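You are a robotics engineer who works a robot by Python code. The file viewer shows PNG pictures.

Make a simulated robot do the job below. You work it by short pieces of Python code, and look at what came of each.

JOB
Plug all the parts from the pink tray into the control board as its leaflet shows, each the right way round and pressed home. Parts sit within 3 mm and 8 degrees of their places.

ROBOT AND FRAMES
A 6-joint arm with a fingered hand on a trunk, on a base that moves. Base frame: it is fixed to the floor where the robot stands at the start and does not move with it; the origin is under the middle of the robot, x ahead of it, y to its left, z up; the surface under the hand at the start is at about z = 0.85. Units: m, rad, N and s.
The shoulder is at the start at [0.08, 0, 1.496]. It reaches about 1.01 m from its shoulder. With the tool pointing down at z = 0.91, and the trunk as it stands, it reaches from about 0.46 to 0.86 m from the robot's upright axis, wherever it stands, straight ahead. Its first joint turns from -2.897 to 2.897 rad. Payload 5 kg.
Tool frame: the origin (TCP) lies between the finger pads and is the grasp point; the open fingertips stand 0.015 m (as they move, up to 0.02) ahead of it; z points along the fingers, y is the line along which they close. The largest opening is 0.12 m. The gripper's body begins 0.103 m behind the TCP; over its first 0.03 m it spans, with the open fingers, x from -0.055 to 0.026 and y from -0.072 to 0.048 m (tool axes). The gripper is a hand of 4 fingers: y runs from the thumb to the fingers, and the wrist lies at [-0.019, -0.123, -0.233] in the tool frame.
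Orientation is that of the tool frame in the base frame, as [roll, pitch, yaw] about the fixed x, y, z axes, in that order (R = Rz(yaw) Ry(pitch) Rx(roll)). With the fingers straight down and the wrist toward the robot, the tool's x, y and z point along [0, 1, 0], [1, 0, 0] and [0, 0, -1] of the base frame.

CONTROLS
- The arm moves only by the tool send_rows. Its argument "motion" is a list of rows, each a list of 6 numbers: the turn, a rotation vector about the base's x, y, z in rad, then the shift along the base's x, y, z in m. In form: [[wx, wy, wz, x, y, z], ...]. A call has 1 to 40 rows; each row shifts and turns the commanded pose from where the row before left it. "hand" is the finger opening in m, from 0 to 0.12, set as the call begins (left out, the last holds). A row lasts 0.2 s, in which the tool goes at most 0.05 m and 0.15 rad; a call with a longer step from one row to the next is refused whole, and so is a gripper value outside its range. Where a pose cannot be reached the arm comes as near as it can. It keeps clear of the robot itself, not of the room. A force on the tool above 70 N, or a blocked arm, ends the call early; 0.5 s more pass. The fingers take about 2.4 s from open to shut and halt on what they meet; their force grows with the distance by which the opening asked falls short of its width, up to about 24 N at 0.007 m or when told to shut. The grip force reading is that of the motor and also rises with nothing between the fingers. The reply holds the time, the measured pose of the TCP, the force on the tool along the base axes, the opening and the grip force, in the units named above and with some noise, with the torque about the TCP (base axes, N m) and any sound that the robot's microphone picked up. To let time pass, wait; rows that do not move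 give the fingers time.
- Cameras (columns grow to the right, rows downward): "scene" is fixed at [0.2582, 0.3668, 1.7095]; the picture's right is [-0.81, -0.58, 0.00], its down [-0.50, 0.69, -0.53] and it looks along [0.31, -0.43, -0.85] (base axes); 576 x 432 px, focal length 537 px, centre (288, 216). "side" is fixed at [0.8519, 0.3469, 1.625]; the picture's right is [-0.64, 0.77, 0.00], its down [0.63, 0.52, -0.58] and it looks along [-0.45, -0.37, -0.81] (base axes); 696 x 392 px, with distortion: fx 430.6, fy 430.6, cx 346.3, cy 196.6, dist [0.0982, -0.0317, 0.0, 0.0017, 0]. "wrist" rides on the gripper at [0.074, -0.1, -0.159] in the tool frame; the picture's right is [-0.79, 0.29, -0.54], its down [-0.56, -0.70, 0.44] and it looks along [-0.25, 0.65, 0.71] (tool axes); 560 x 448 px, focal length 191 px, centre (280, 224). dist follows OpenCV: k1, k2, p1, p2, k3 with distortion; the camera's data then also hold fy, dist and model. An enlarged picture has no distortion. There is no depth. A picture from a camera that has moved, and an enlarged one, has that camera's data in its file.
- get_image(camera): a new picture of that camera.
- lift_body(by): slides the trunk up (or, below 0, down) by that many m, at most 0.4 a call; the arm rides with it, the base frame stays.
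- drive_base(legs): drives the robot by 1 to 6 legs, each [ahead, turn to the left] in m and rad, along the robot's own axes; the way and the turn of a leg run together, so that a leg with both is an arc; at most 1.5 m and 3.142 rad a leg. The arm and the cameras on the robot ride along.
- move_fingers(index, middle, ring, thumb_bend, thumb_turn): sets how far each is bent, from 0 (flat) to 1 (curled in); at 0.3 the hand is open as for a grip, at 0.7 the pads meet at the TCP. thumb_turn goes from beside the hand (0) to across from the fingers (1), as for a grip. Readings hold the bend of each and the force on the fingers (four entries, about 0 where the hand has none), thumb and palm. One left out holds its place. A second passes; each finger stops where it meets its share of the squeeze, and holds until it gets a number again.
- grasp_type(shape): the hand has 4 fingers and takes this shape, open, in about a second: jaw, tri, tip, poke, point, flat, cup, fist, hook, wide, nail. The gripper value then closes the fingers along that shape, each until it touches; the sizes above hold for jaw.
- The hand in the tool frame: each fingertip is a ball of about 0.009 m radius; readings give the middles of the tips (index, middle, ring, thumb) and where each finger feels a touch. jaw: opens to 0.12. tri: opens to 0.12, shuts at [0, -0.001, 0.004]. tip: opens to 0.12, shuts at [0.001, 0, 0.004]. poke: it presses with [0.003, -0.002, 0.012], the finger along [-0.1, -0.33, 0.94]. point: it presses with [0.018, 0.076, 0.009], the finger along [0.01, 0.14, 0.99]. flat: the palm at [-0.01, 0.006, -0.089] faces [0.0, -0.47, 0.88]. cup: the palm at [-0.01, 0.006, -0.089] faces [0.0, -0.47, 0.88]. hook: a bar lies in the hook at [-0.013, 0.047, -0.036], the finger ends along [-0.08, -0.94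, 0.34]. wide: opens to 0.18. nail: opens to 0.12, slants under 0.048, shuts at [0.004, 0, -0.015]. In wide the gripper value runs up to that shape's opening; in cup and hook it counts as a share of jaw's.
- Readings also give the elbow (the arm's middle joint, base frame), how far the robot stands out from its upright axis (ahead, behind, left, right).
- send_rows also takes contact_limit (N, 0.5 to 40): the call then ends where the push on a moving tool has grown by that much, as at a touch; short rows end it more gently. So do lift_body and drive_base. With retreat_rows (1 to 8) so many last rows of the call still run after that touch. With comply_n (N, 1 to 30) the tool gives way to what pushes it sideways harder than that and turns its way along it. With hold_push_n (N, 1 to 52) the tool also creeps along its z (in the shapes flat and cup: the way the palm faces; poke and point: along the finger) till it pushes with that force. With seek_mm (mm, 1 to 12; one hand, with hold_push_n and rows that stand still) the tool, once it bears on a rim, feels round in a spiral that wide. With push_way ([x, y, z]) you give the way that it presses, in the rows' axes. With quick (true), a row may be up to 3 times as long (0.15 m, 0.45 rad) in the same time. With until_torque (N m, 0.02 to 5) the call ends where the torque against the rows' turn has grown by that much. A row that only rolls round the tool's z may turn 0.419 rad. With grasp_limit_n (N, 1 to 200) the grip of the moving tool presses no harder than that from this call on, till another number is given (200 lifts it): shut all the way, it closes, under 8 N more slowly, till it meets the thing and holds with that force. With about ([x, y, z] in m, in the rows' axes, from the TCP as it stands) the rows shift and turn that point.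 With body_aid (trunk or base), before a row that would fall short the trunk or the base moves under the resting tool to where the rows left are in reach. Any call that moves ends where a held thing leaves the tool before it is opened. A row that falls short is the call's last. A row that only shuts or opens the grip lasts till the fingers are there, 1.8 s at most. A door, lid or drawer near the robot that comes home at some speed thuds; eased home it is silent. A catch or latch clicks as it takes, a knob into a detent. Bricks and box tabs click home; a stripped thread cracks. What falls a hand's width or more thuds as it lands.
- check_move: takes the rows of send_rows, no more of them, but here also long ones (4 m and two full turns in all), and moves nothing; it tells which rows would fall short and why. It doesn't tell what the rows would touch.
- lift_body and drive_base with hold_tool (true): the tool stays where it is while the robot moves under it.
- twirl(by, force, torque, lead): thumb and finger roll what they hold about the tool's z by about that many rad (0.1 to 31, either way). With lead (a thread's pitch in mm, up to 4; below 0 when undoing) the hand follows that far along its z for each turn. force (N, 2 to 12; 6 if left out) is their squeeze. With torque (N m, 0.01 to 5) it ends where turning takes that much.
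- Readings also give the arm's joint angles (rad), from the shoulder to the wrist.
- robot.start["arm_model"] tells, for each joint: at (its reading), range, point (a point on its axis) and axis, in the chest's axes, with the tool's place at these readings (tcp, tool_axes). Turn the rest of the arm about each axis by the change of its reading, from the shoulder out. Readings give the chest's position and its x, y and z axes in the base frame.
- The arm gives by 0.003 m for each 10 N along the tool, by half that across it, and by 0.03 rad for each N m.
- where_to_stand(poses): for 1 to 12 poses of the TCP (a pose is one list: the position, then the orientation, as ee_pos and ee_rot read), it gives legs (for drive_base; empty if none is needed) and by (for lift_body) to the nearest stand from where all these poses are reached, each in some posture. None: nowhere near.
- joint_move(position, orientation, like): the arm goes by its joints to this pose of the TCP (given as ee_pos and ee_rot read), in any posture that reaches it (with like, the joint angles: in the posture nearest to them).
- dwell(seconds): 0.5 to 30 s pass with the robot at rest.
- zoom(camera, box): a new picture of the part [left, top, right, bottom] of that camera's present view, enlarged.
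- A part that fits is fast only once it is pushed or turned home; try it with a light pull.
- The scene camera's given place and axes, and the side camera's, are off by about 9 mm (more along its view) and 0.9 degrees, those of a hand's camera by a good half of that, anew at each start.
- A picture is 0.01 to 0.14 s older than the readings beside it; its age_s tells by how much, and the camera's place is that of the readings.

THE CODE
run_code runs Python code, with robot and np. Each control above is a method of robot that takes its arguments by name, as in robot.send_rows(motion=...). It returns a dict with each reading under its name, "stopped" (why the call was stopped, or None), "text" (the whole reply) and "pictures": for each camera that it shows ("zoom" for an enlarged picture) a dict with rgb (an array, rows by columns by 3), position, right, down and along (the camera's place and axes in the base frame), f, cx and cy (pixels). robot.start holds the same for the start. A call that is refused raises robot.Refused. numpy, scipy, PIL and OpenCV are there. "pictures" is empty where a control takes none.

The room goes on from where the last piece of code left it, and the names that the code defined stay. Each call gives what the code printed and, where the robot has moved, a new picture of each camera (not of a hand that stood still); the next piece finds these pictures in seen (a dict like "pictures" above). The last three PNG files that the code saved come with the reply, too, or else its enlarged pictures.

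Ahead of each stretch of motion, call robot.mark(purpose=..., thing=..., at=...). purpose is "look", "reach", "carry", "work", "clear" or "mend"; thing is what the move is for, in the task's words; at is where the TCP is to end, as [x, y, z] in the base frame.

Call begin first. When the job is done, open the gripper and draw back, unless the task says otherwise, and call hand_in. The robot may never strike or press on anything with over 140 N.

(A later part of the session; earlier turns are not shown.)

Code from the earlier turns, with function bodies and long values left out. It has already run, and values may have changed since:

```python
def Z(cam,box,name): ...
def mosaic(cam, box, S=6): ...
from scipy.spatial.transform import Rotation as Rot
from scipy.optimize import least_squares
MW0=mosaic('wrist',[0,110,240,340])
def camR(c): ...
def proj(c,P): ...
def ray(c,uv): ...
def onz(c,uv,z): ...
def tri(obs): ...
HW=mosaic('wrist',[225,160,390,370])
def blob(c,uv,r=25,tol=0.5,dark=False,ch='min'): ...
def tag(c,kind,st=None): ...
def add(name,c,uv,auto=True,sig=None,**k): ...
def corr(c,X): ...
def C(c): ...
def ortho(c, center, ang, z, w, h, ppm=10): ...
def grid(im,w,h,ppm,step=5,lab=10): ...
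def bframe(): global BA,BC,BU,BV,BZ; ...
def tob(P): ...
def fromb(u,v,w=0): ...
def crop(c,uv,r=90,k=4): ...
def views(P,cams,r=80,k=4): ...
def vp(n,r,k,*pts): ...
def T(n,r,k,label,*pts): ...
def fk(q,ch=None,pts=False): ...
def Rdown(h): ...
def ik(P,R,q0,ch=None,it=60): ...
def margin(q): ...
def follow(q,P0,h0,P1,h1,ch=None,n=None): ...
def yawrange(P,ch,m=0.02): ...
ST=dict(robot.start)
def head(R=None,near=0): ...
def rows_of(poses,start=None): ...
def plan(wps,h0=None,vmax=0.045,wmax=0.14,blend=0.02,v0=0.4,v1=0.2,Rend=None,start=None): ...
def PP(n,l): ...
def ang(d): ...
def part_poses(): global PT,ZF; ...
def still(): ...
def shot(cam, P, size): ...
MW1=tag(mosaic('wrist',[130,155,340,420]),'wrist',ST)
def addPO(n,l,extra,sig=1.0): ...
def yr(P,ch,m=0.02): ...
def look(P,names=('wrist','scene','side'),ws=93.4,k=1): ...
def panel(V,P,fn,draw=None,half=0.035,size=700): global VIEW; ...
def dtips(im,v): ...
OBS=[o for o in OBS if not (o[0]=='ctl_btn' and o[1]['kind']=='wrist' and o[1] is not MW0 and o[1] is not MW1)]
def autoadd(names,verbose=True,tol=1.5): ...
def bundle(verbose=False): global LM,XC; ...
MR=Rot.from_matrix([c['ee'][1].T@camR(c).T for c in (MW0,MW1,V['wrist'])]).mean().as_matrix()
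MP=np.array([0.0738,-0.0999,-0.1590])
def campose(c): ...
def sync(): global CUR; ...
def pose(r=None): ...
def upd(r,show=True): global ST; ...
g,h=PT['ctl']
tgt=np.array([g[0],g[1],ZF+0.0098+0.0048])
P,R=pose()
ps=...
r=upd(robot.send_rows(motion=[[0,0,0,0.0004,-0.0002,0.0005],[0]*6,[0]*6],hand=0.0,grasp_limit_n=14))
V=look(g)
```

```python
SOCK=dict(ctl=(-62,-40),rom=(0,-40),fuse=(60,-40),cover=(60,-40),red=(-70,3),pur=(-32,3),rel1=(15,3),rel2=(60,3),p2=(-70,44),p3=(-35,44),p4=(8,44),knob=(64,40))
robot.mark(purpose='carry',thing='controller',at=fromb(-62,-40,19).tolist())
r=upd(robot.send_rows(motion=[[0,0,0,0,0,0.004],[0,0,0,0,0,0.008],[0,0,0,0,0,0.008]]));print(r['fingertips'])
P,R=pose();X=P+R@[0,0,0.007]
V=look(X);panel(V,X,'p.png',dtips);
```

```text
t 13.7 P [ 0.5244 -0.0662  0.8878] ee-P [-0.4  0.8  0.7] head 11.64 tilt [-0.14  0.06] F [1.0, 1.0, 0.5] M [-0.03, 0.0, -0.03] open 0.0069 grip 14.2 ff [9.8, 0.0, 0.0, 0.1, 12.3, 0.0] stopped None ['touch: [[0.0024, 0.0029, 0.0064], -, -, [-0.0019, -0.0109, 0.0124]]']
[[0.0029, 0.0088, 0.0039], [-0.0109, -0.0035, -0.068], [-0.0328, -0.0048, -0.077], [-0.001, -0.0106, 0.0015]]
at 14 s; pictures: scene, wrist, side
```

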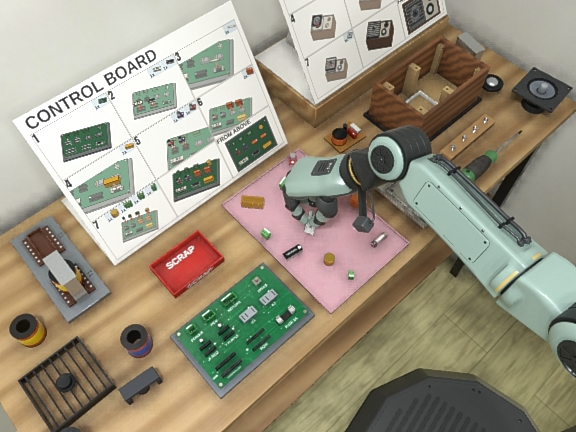

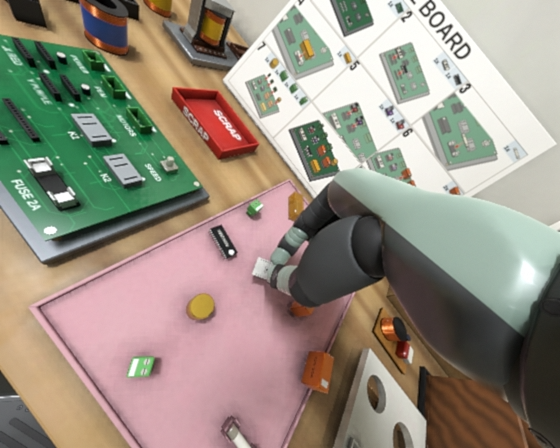

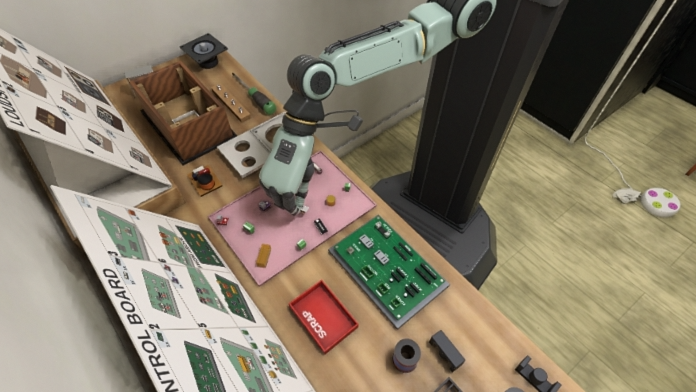

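View /workdir/runs/start0/p.png

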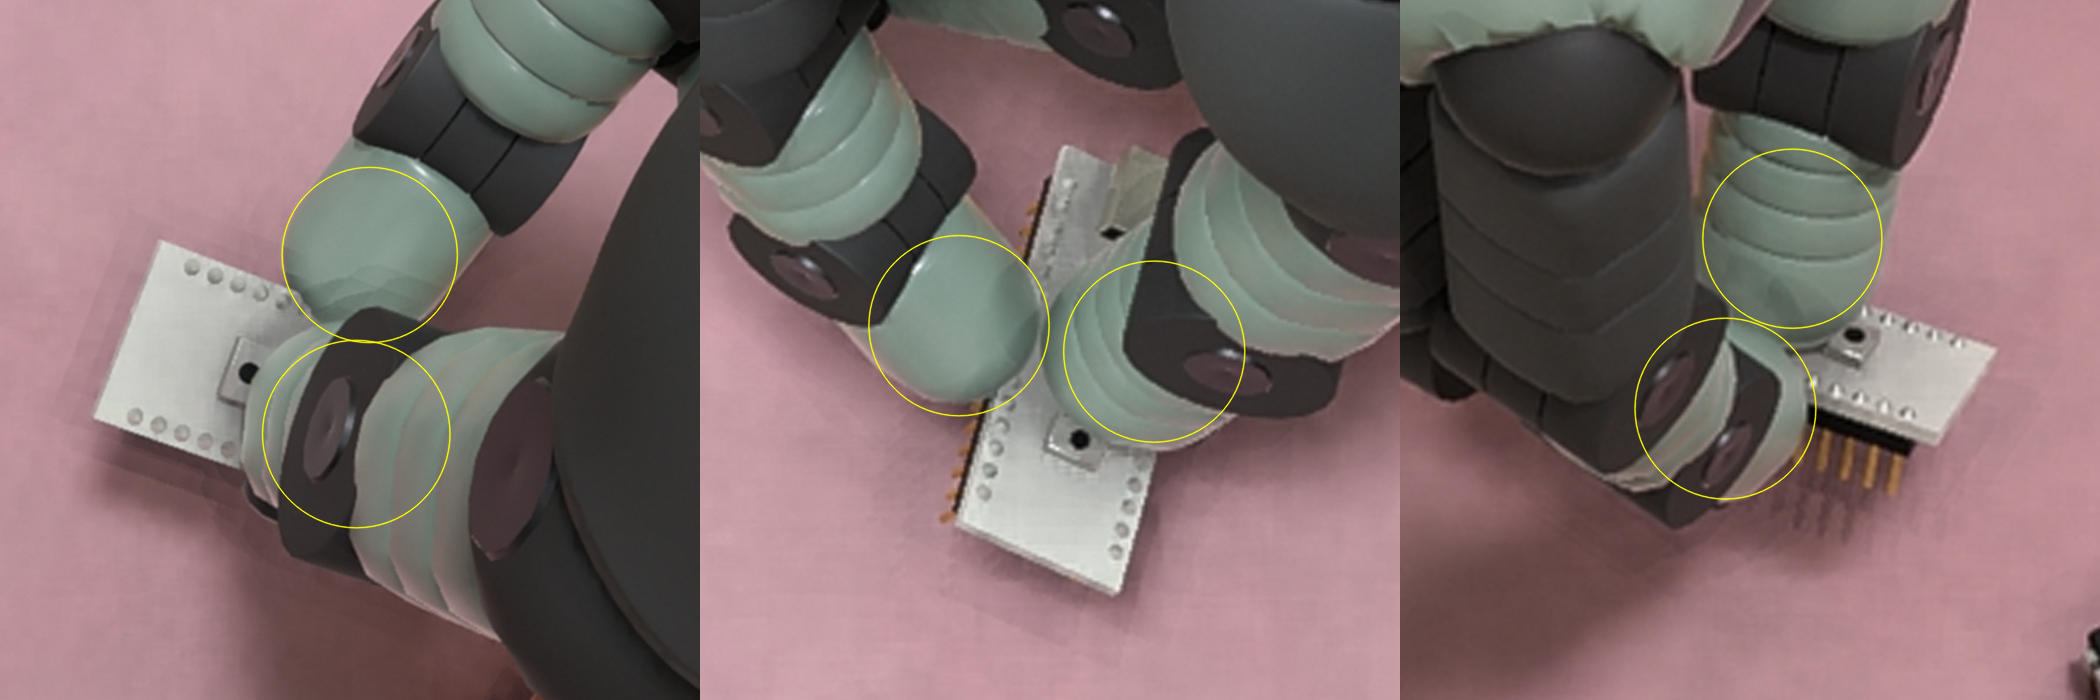

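```python
def fitpose(pts,P0,R0,views=None,prior=(0.01,0.5),show=True):
    """pts: [(model xyz mm,(X,Y) panel px)]"""
    views=views or VIEW
    def res(x):
        R=Rot.from_rotvec(x[3:]).as_matrix()@R0;r=[]
        for m,(X,Y) in pts:
            v=views[int(X//views[0]['size'])]
            r+=list(proj(v,P0+x[:3]+R@np.array(m)/1000)-[X%v['size'],Y])
        return np.r_[np.array(r)/1.5,x[:3]/prior[0],x[3:]/prior[1]]
    s=least_squares(res,np.zeros(6),x_scale=[1e-3]*3+[0.02]*3)
    P=P0+s.x[:3];R=Rot.from_rotvec(s.x[3:]).as_matrix()@R0
    if show: print('fit P',P,'rpy',Rot.from_matrix(R).as_euler('xyz',degrees=True).round(1),'res',(s.fun[:-6]*1.5).round(0).astype(int).tolist())
    return P,R
def Rz(h): return Rot.from_euler('z',h,degrees=True).as_matrix()
cd=(21.6,-9,9.6);cc=(21.6,9,9.6);ca=(-21.6,-9,9.6);cb=(-21.6,9,9.6);btn=(9,0,11.7)
Pp,Rp=fitpose([(cd,(160,240)),(cc,(94,418)),(btn,(247,372)),(cd,(957,524)),(cc,(1117,593)),(btn,(1079,439)),(ca,(1065,146)),(cc,(1997,348)),(cd,(1937,443)),(btn,(1854,335))],pose()[0]-[0,0,0.017],Rz(101.5))
for x in (-17.8,17.8):
    for y in (-7.6,7.6): print(Pp+Rp@np.array([x,y,0])/1000)
```

```text
fit P [ 0.5239 -0.0675  0.8702] rpy [-23.    7.4 110.7] res [6, -1, 8, -1, 10, -2, 2, 6, 4, 3, 1, 5, 2, 2, 1, 3, 3, 1, 3, 3]
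[ 0.5366 -0.0811  0.8754]
[ 0.5238 -0.0868  0.8695]
[ 0.5241 -0.0481  0.8708]
[ 0.5113 -0.0538  0.8649]
at 14 s; pictures: none, as the robot has not moved
```

```python
P,R=pose()
robot.mark(purpose='mend',thing='controller',at=[float(P[0]),float(P[1]),0.873])
r=upd(robot.send_rows(motion=[[0,0,0,0,0,-0.005],[0,0,0,0,0,-0.005],[0,0,0,0,0,-0.003],[0,0,0,0,0,-0.002]],contact_limit=2.5));print(r['fingertips'])
P,R=pose();X=P+R@[0,0,0.009]
V=look(X);panel(V,X,'p.png',None);
```

```text
t 15.2 P [ 0.5243 -0.0666  0.8747] ee-P [0.7 1.5 0.4] head 11.47 tilt [-0.25  0.03] F [-0.1, 0.2, 1.0] M [-0.01, -0.01, 0.0] open 0.0068 grip 13.5 ff [11.3, 0.0, 0.0, 0.0, 14.8, 0.0] stopped stopped in row 4: the force on the tool changed by as much as was asked; the commanded pose now lies on the row's line, as far along as the tool got ['touch: [[0.0017, 0.0023, 0.0057], -, -, [-0.0024, -0.0099, 0.0119]]', "stopped in row 4: the force on the tool changed by as much as was asked; the commanded pose now lies on the row's line, as far along as the tool got"]
[[0.0029, 0.0088, 0.0039], [-0.0109, -0.0035, -0.068], [-0.0328, -0.0048, -0.077], [-0.0003, -0.0099, 0.0033]]
at 15 s; pictures: scene, wrist, side
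```

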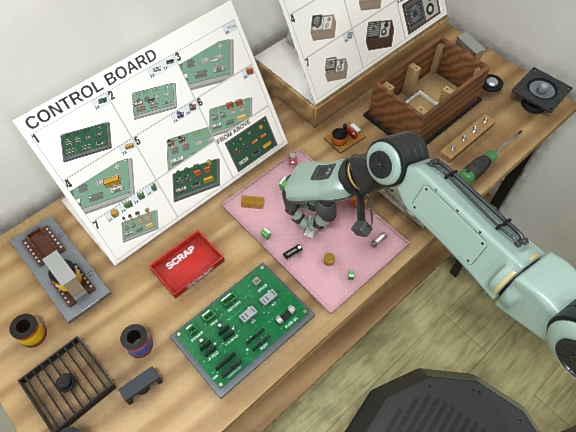

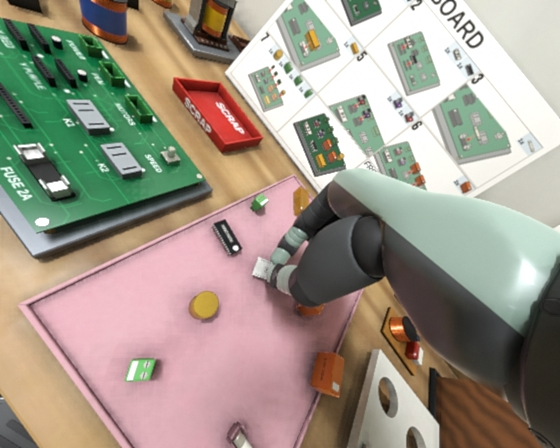

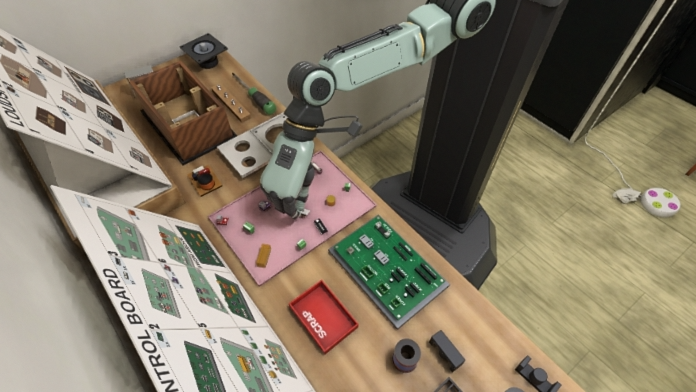

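View /workdir/runs/start0/p.png

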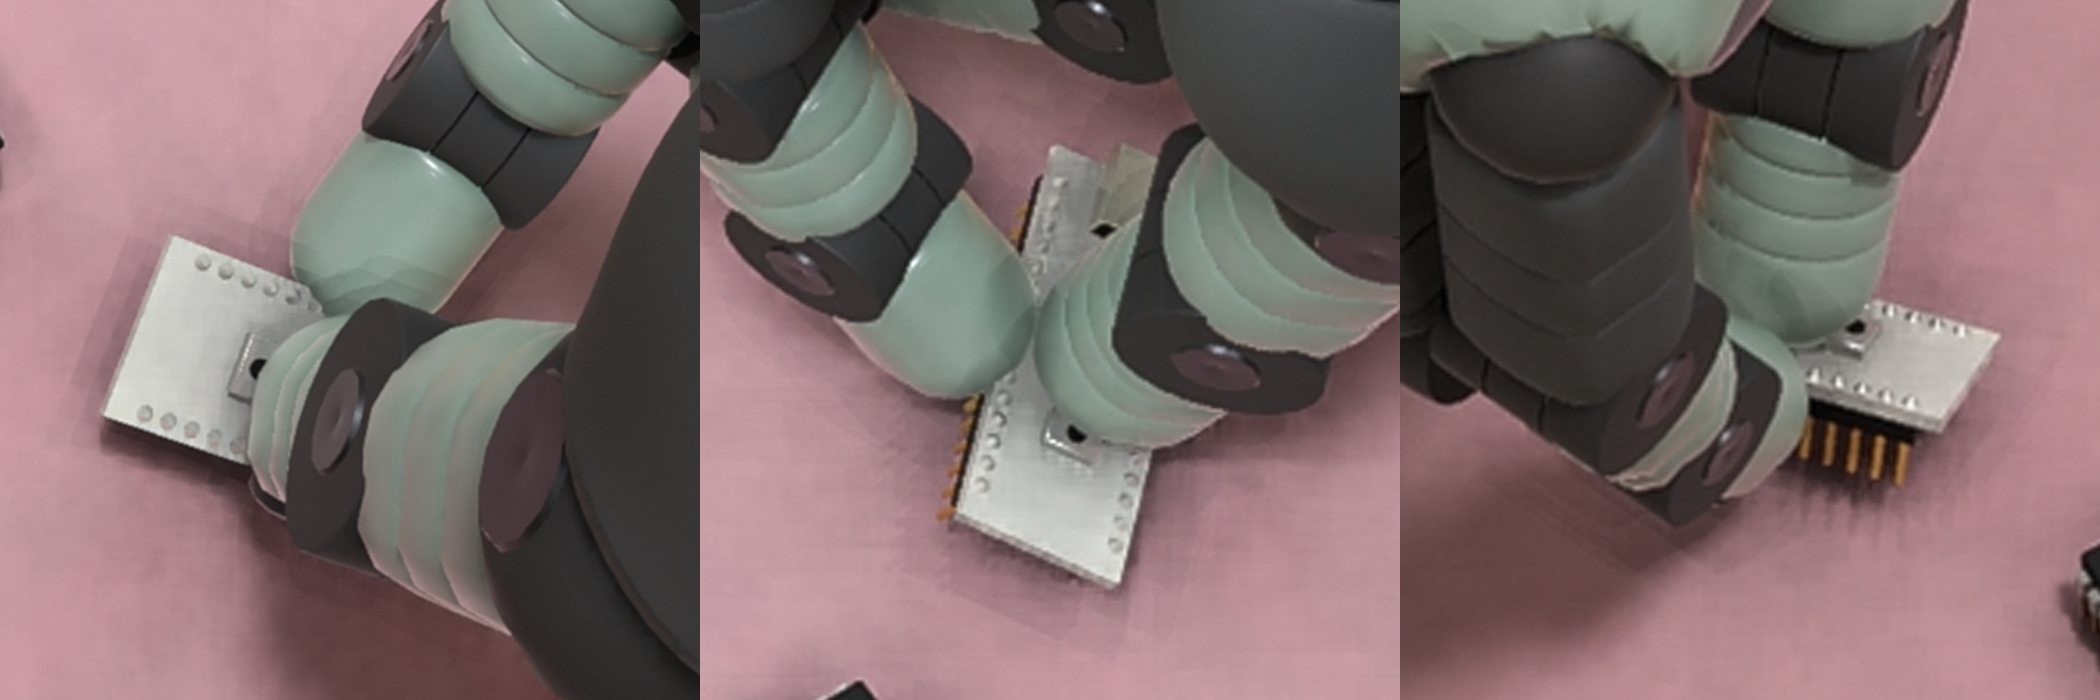

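```python
r=upd(robot.send_rows(motion=[[0]*6,[0]*6],hand=0.030));print(r['fingertips'])
r=upd(robot.grasp_type(shape='nail'));print(r['fingertips'],r['bend'])
X=g.copy()
V=look(X);panel(V,X,'p.png',dtips,half=0.05);
```

```text
t 16.9 P [ 0.5242 -0.0665  0.8743] ee-P [0.7 1.4 0.5] head 11.47 tilt [-0.24  0.01] F [0.2, -0.5, -0.6] M [-0.02, 0.0, 0.0] open 0.0297 grip 0.1 ff [0.0, 0.0, 0.0, 0.0, 0.1, 0.0] stopped None ['mean force: [-0.07, -0.12, 0.69]']
[[0.0014, 0.0235, 0.0051], [-0.0113, -0.005, -0.0563], [-0.0326, -0.0081, -0.065], [0.0003, -0.0254, 0.0043]]
t 17.9 P [ 0.5242 -0.0666  0.8744] ee-P [0.8 1.5 0.5] head 11.47 tilt [-0.23  0.01] F [0.4, -0.5, -0.6] M [-0.01, -0.03, 0.03] open 0.1156 grip 0.1 ff [0.0, 0.0, 0.0, 0.1, 0.0, 0.0] stopped None []
[[0.0005, 0.0679, 0.0031], [-0.0113, -0.005, -0.0563], [-0.0326, -0.0081, -0.065], [-0.0001, -0.0687, 0.0029]] [0.3, 0.93, 0.95, 0.31, 0.97]
at 18 s; pictures: scene, wrist, side
```

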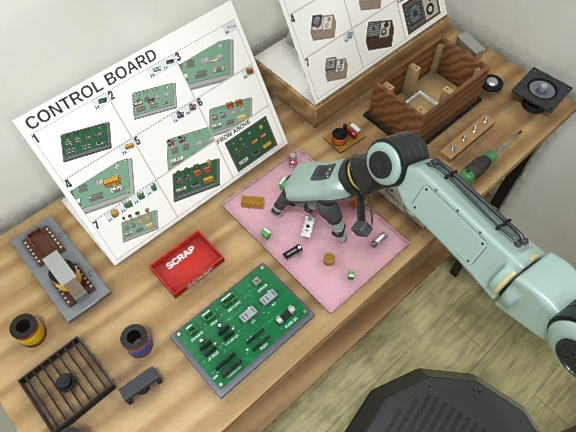

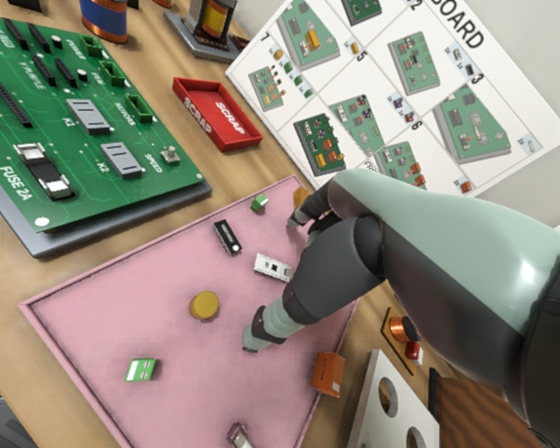

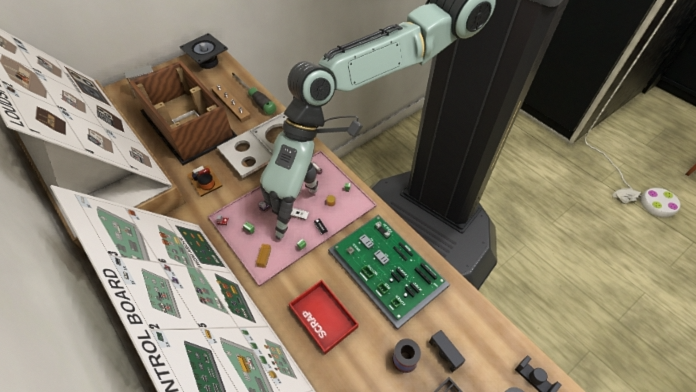

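View /workdir/runs/start0/p.png

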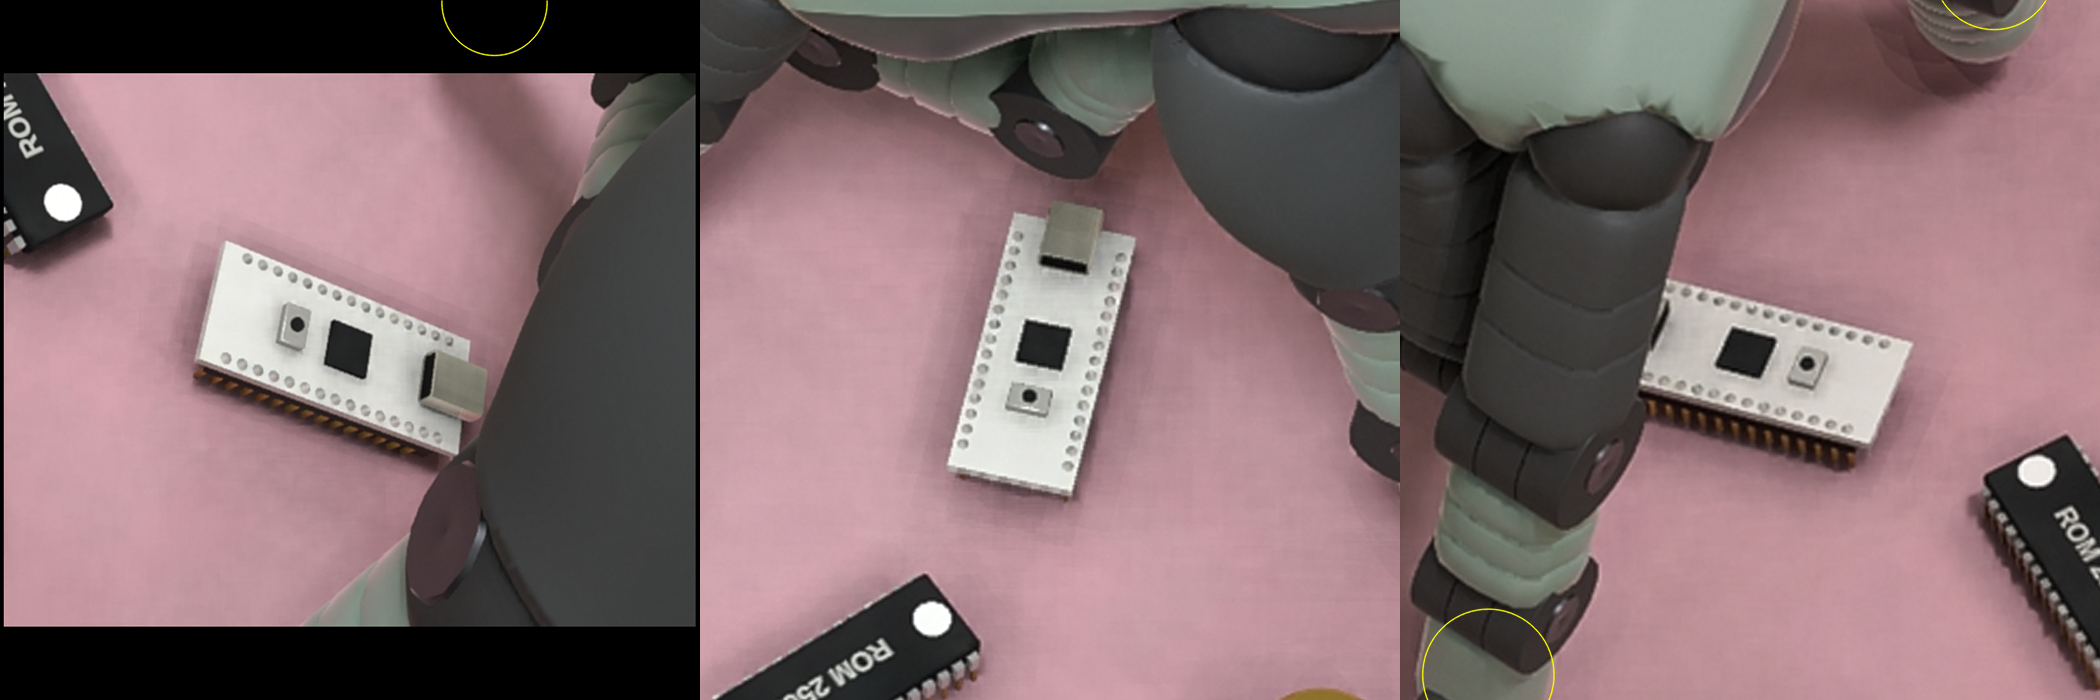

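```python
Pp,Rp=fitpose([(cd,(226,241)),(cc,(196,359)),(btn,(297,324)),(cd,(948,466)),(cc,(1072,492)),(btn,(1029,396)),(ca,(1014,212)),(cb,(1136,238)),(cc,(1913,343)),(cd,(1872,443)),(btn,(1807,364))],g-[0,0,0.0096],Rz(114))
h=ang(Rp[:,0]);g=Pp+[0,0,0.0096]
robot.mark(purpose='mend',thing='controller',at=[float(g[0]),float(g[1]),0.862])
ps=plan([(np.r_[g[:2],0.874],h-90)])
r=upd(robot.send_rows(motion=rows_of(ps),hand=0.030));print(r['fingertips'],r['bend'])
P,R=pose();X=P+R@[0,0,0.0]
V=look(X);panel(V,X,'p.png',dtips,half=0.04);
```

```text
fit P [ 0.5263 -0.0658  0.8525] rpy [ -1.6   1.4 113.1] res [2, -2, 5, -1, 4, -2, 2, 3, 3, 4, 3, 3, 0, 0, 0, 0, 0, 2, -1, 1, 1, 0]
t 19.1 P [ 0.5267 -0.0658  0.8744] ee-P [-0.4  0.1  1.1] head 23.31 tilt [0.24 0.33] F [-0.9, -0.5, 0.5] M [0.01, 0.01, 0.0] open 0.0512 grip 0.1 ff [0.0, 0.0, 0.1, 0.0, 0.1, 0.0] stopped None []
[[0.0014, 0.0355, -0.0082], [-0.0113, -0.005, -0.0563], [-0.0326, -0.0081, -0.065], [0.0022, -0.035, -0.0147]] [0.58, 0.93, 0.95, 0.42, 1.0]
at 19 s; pictures: scene, wrist, side
```

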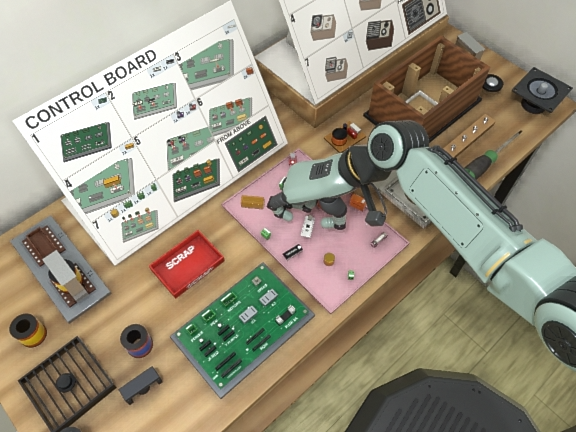

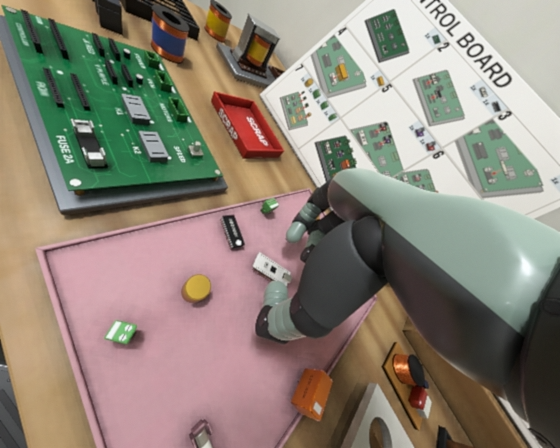

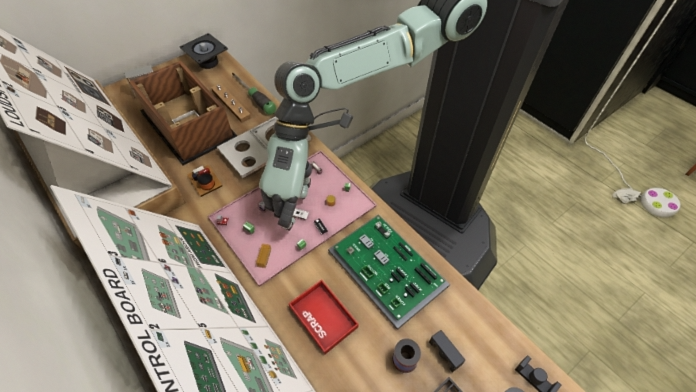

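View /workdir/runs/start0/p.png

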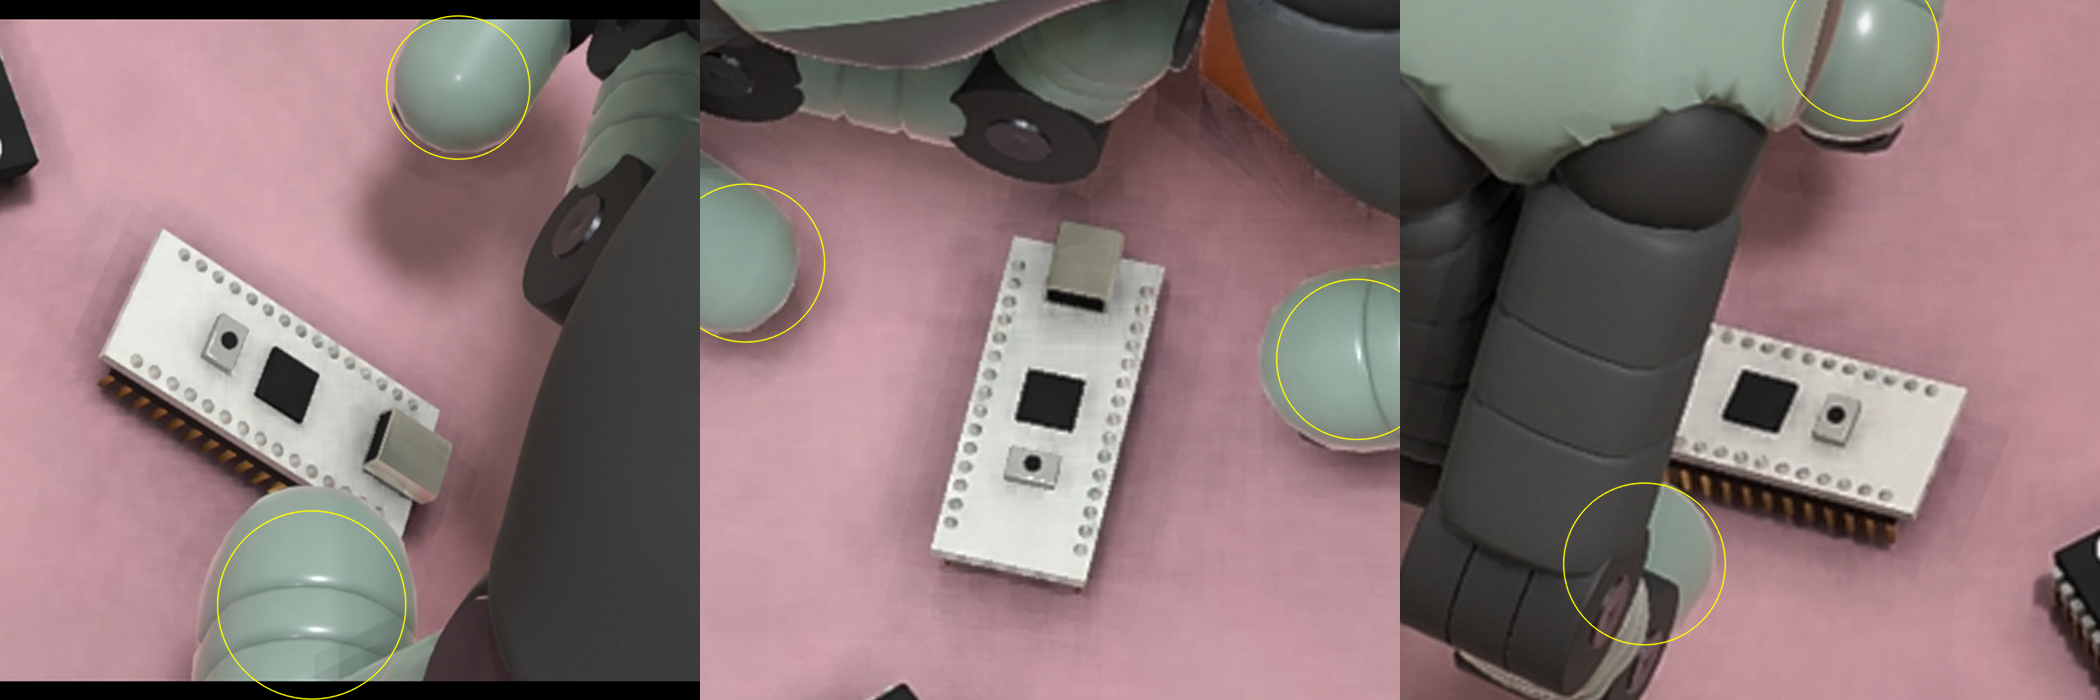

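```python
r=robot.check_move(motion=[[0]*6]);print(r['text'])
sync();P,R=pose();X=P+R@[0,0,-0.005]
V=look(X);panel(V,X,'p.png',None,half=0.04);print(P)
```

```text
every row is in reach
fingertips at the last pose, as now bent (base frame): [[0.547, -0.052, 0.89], [0.526, -0.077, 0.931], [0.532, -0.099, 0.941], [0.499, -0.074, 0.892]]
[ 0.5265 -0.0655  0.8744]
at 20 s; pictures: scene, wrist, side
```

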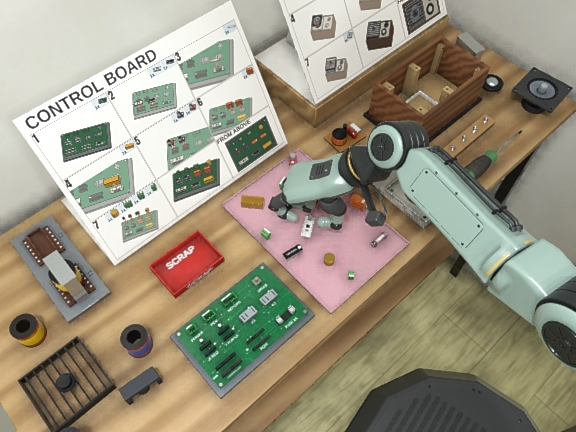

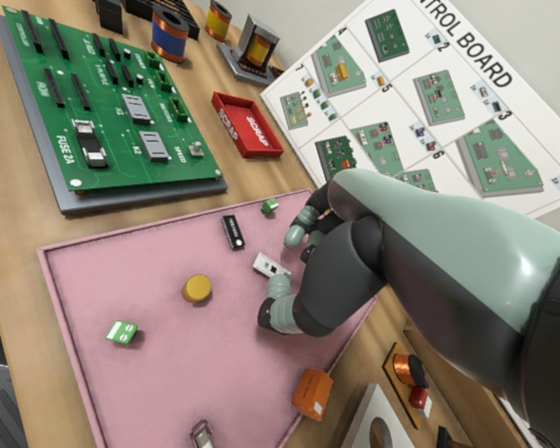

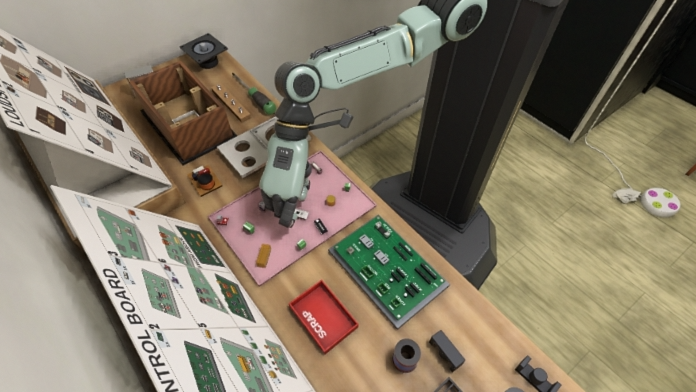

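View /workdir/runs/start0/p.png

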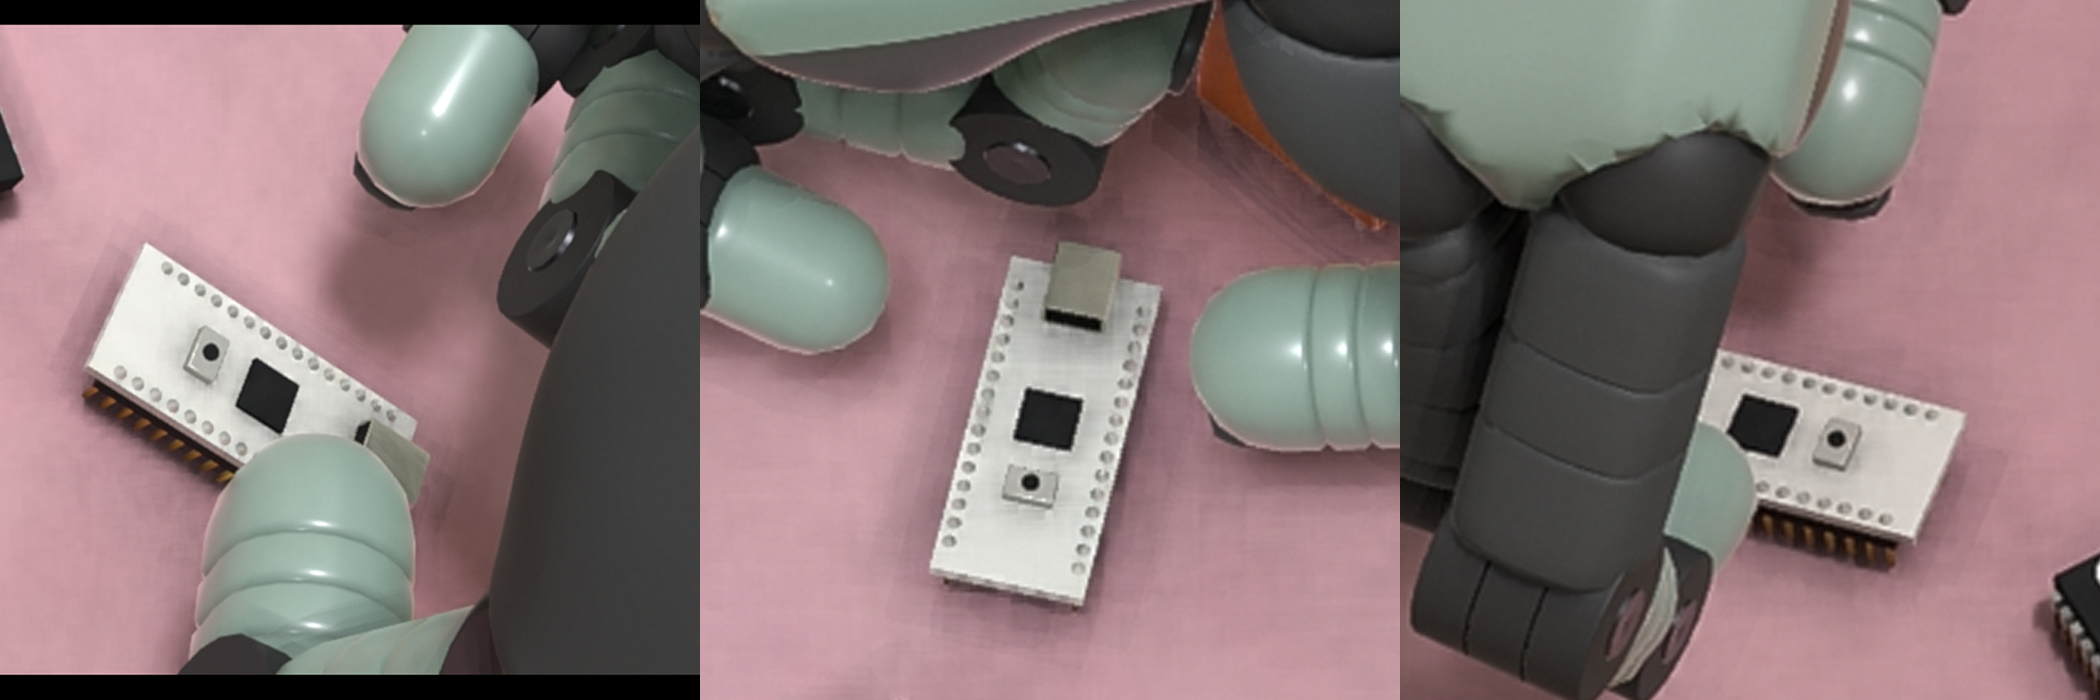

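```python
Rg=Rdown(h-90);tgt=np.r_[g[:2],0.8565]-Rg@[0.0035,0,0]
ps=[(np.r_[tgt[:2],z],Rg) for z in (0.870,0.865,0.861,0.859,0.8575,0.856,0.855)]
r=upd(robot.send_rows(motion=rows_of(ps),contact_limit=2.0));print(tgt,r['fingertips'],r['bend'])
P,R=pose();X=P+R@[0,0,-0.005]
V=look(X);panel(V,X,'p.png',dtips,half=0.035);
```

```text
t 21.4 P [ 0.528  -0.069   0.8552] ee-P [-0.5 -0.2  1.2] head 22.86 tilt [-0.24  0.08] F [-0.8, 1.2, 0.1] M [-0.04, 0.01, 0.0] open 0.0311 grip 0.1 ff [0.0, 0.0, 0.0, 0.1, 0.0, 0.0] stopped None []
[ 0.5277 -0.069   0.8565] [[0.0039, 0.0236, -0.0146], [-0.0113, -0.005, -0.0563], [-0.0333, -0.0086, -0.0645], [0.0037, -0.0246, -0.0164]] [0.71, 0.93, 0.95, 0.48, 1.0]
at 21 s; pictures: scene, wrist, side
```

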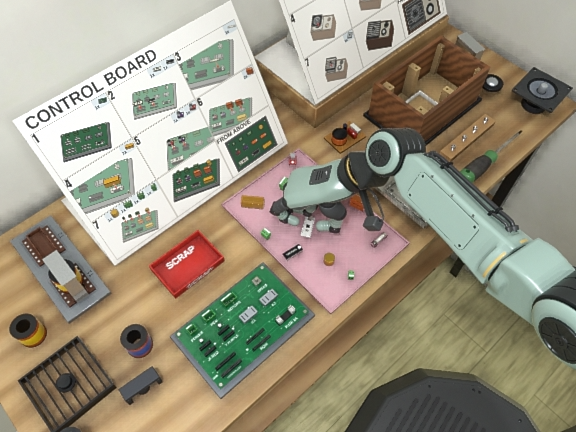

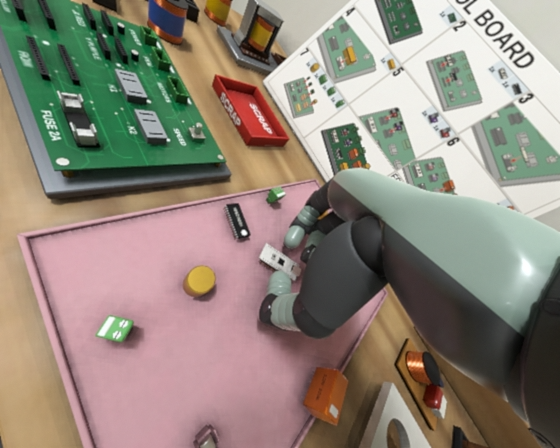

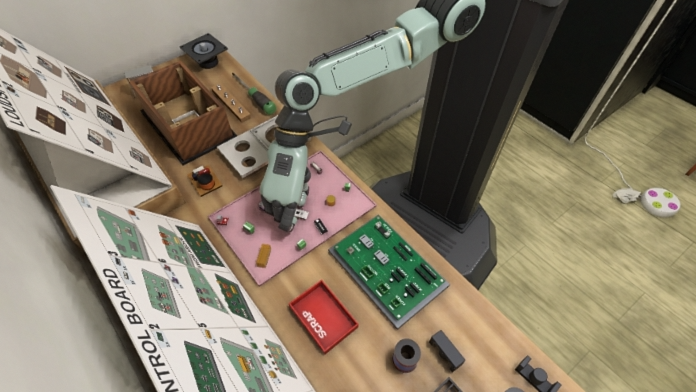

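View /workdir/runs/start0/p.png

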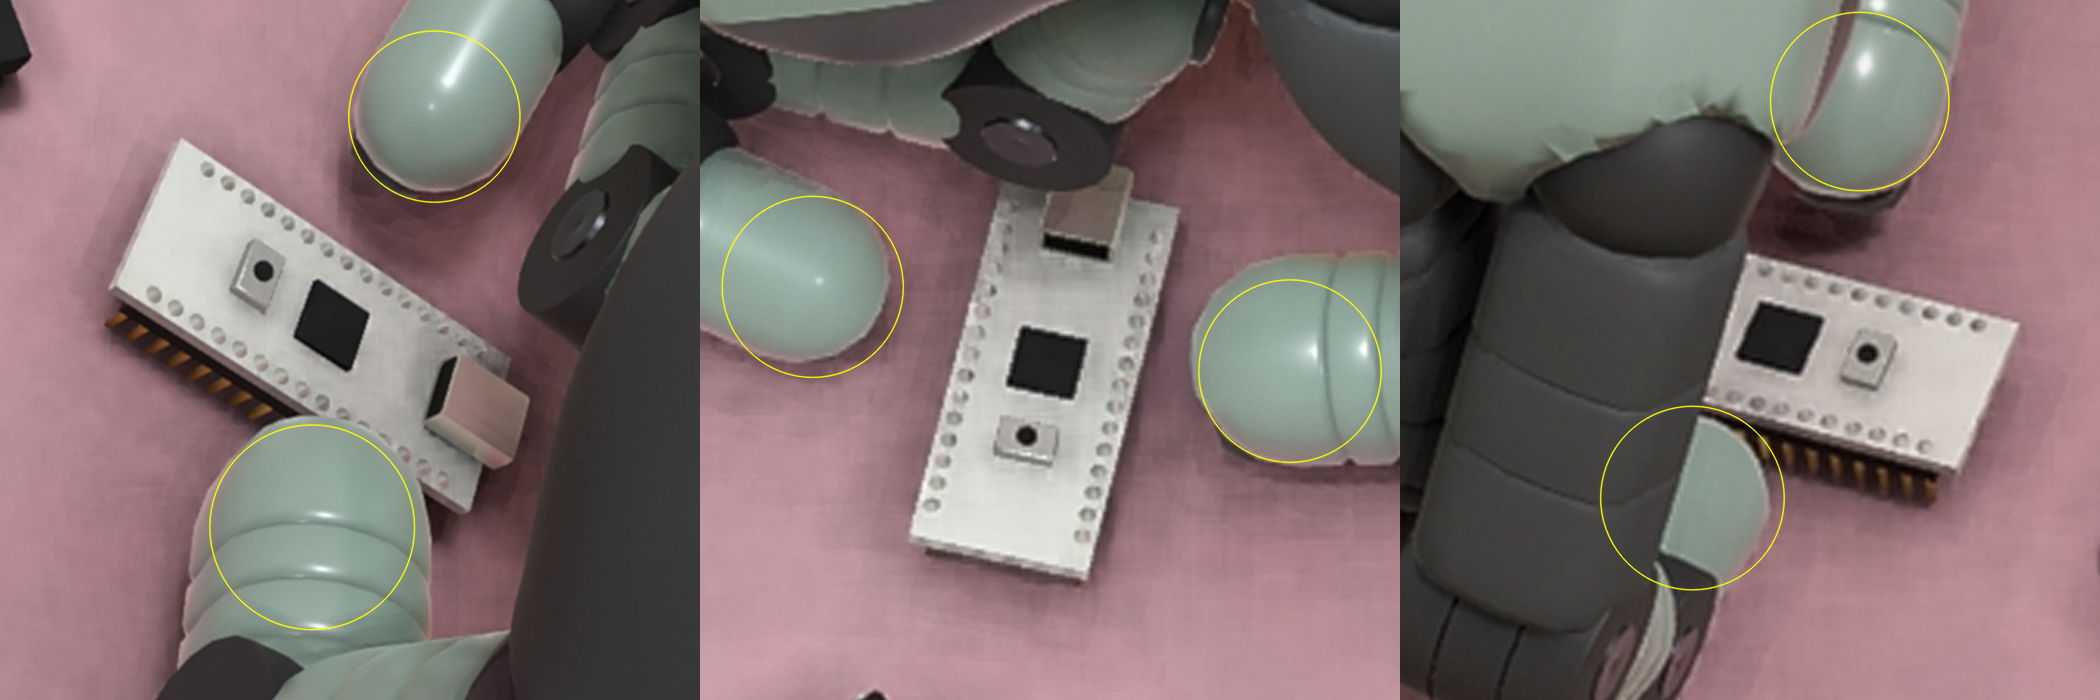

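```python
r=upd(robot.send_rows(motion=[[0,0,0,0,0,-0.002]]*2+[[0,0,0,0,0,-0.001]]*5,contact_limit=2.0));print(r['fingertips'],r['bend'])
P,R=pose();X=P+R@[0.003,0,-0.012]
V=look(X);panel(V,X,'p.png',dtips,half=0.035);
```

```text
t 23.6 P [ 0.5284 -0.0682  0.848 ] ee-P [ 0.5 -0.   0.4] head 22.82 tilt [-0.13  0.06] F [1.7, -0.2, 0.8] M [0.03, -0.01, -0.03] open 0.0298 grip 0.1 ff [1.5, 0.0, 0.0, 0.0, 0.0, 0.0] stopped stopped in row 7: the force on the tool changed by as much as was asked; the commanded pose now lies on the row's line, as far along as the tool got ['touch: [[0.008, 0.0189, -0.0049], -, -, -]', "stopped in row 7: the force on the tool changed by as much as was asked; the commanded pose now lies on the row's line, as far along as the tool got"]
[[0.0039, 0.0236, -0.0146], [-0.0113, -0.005, -0.0563], [-0.0333, -0.0086, -0.0645], [0.0037, -0.0246, -0.0164]] [0.71, 0.93, 0.95, 0.48, 1.0]
at 24 s; pictures: scene, wrist, side
```

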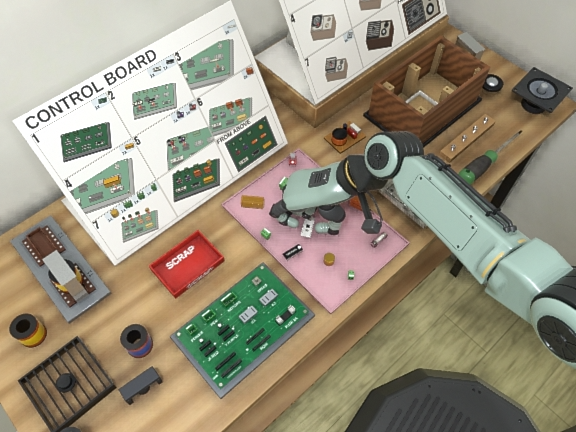

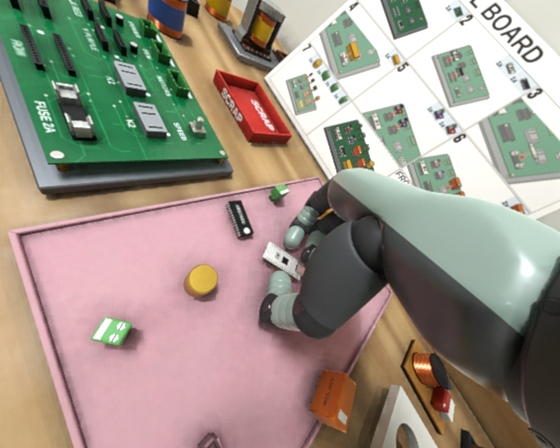

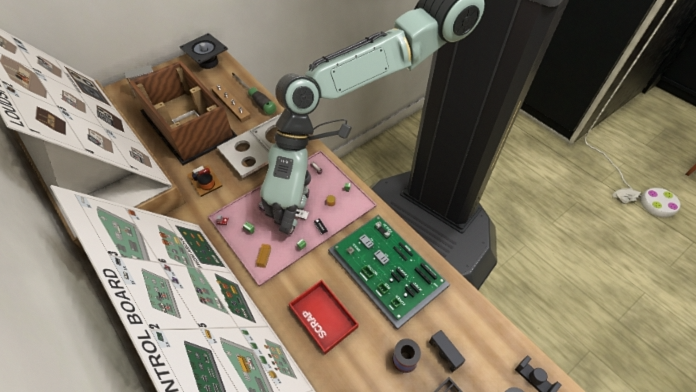

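View /workdir/runs/start0/p.png

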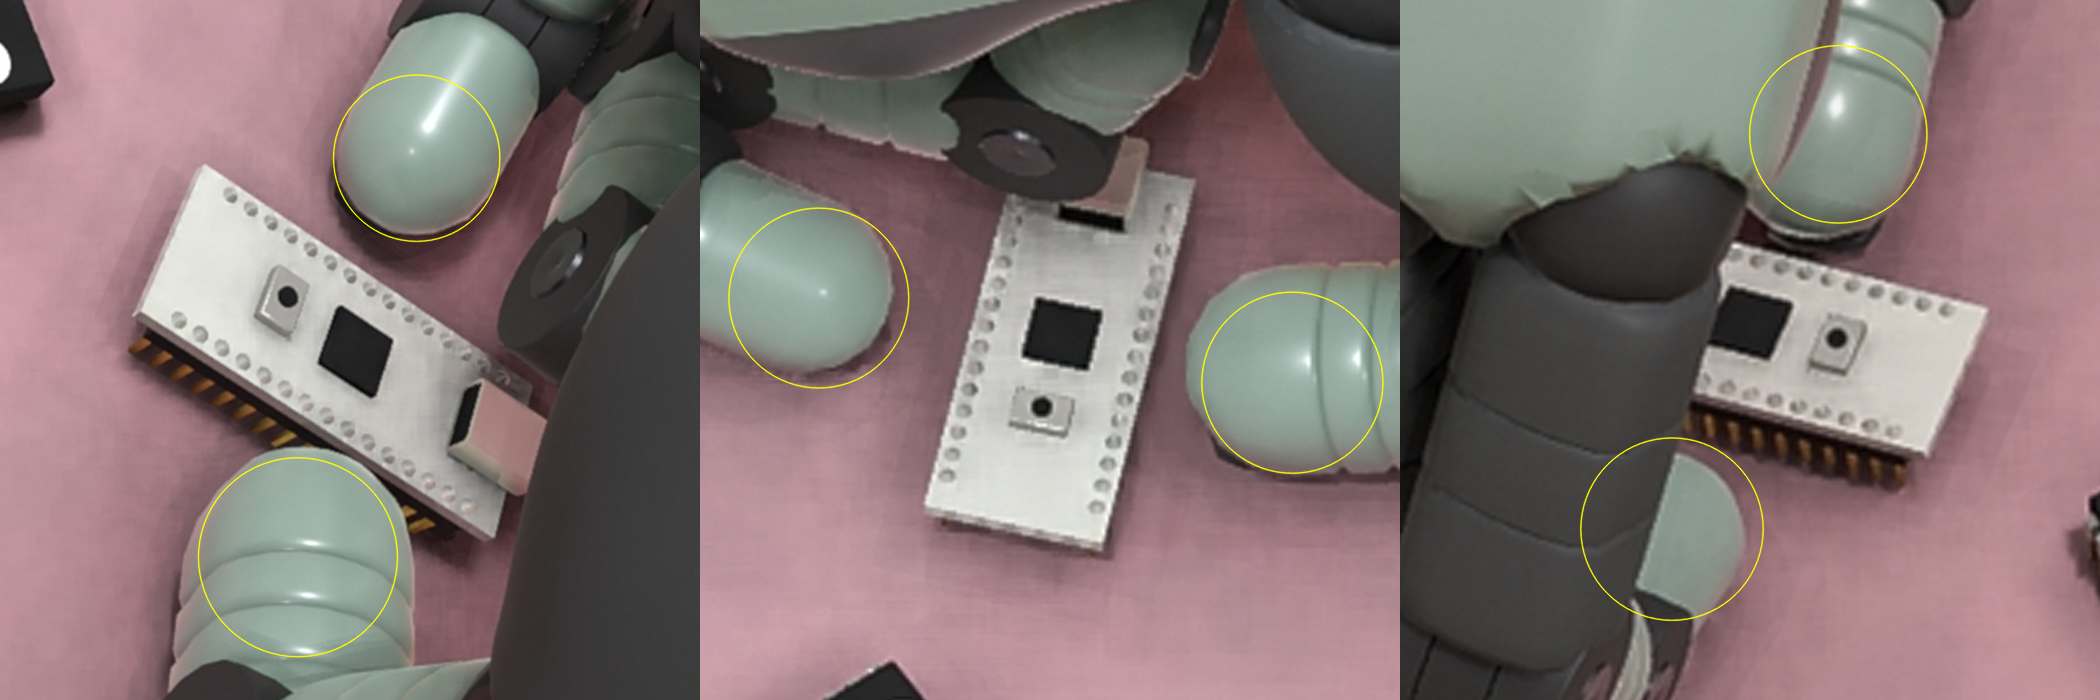

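```python
r=upd(robot.send_rows(motion=[[0]*6]*3,hand=0.0,grasp_limit_n=6,hold_push_n=3));print(r['fingertips'],r['bend'])
P,R=pose();X=P+R@[0.003,0,-0.012]
V=look(X);panel(V,X,'p.png',dtips,half=0.035);
```

```text
t 26.0 P [ 0.5266 -0.0703  0.847 ] ee-P [ 2.6  1.8 -0.2] head 22.85 tilt [-0.18  0.06] F [0.1, 1.2, 3.5] M [0.05, -0.01, -0.04] open 0.0135 grip 6.0 ff [7.5, 0.0, 0.0, 0.0, 5.1, 0.0] stopped None ['mean force: [0.83, 1.13, 3.49]', 'touch: [[0.0062, 0.0102, -0.0119], -, -, [0.0034, -0.0107, -0.0157]]']
[[0.0054, 0.0147, -0.0149], [-0.011, -0.003, -0.0691], [-0.0329, -0.0064, -0.0769], [0.0028, -0.0193, -0.0165]] [0.74, 1.0, 1.0, 0.48, 1.0]
at 26 s; pictures: scene, wrist, side
```

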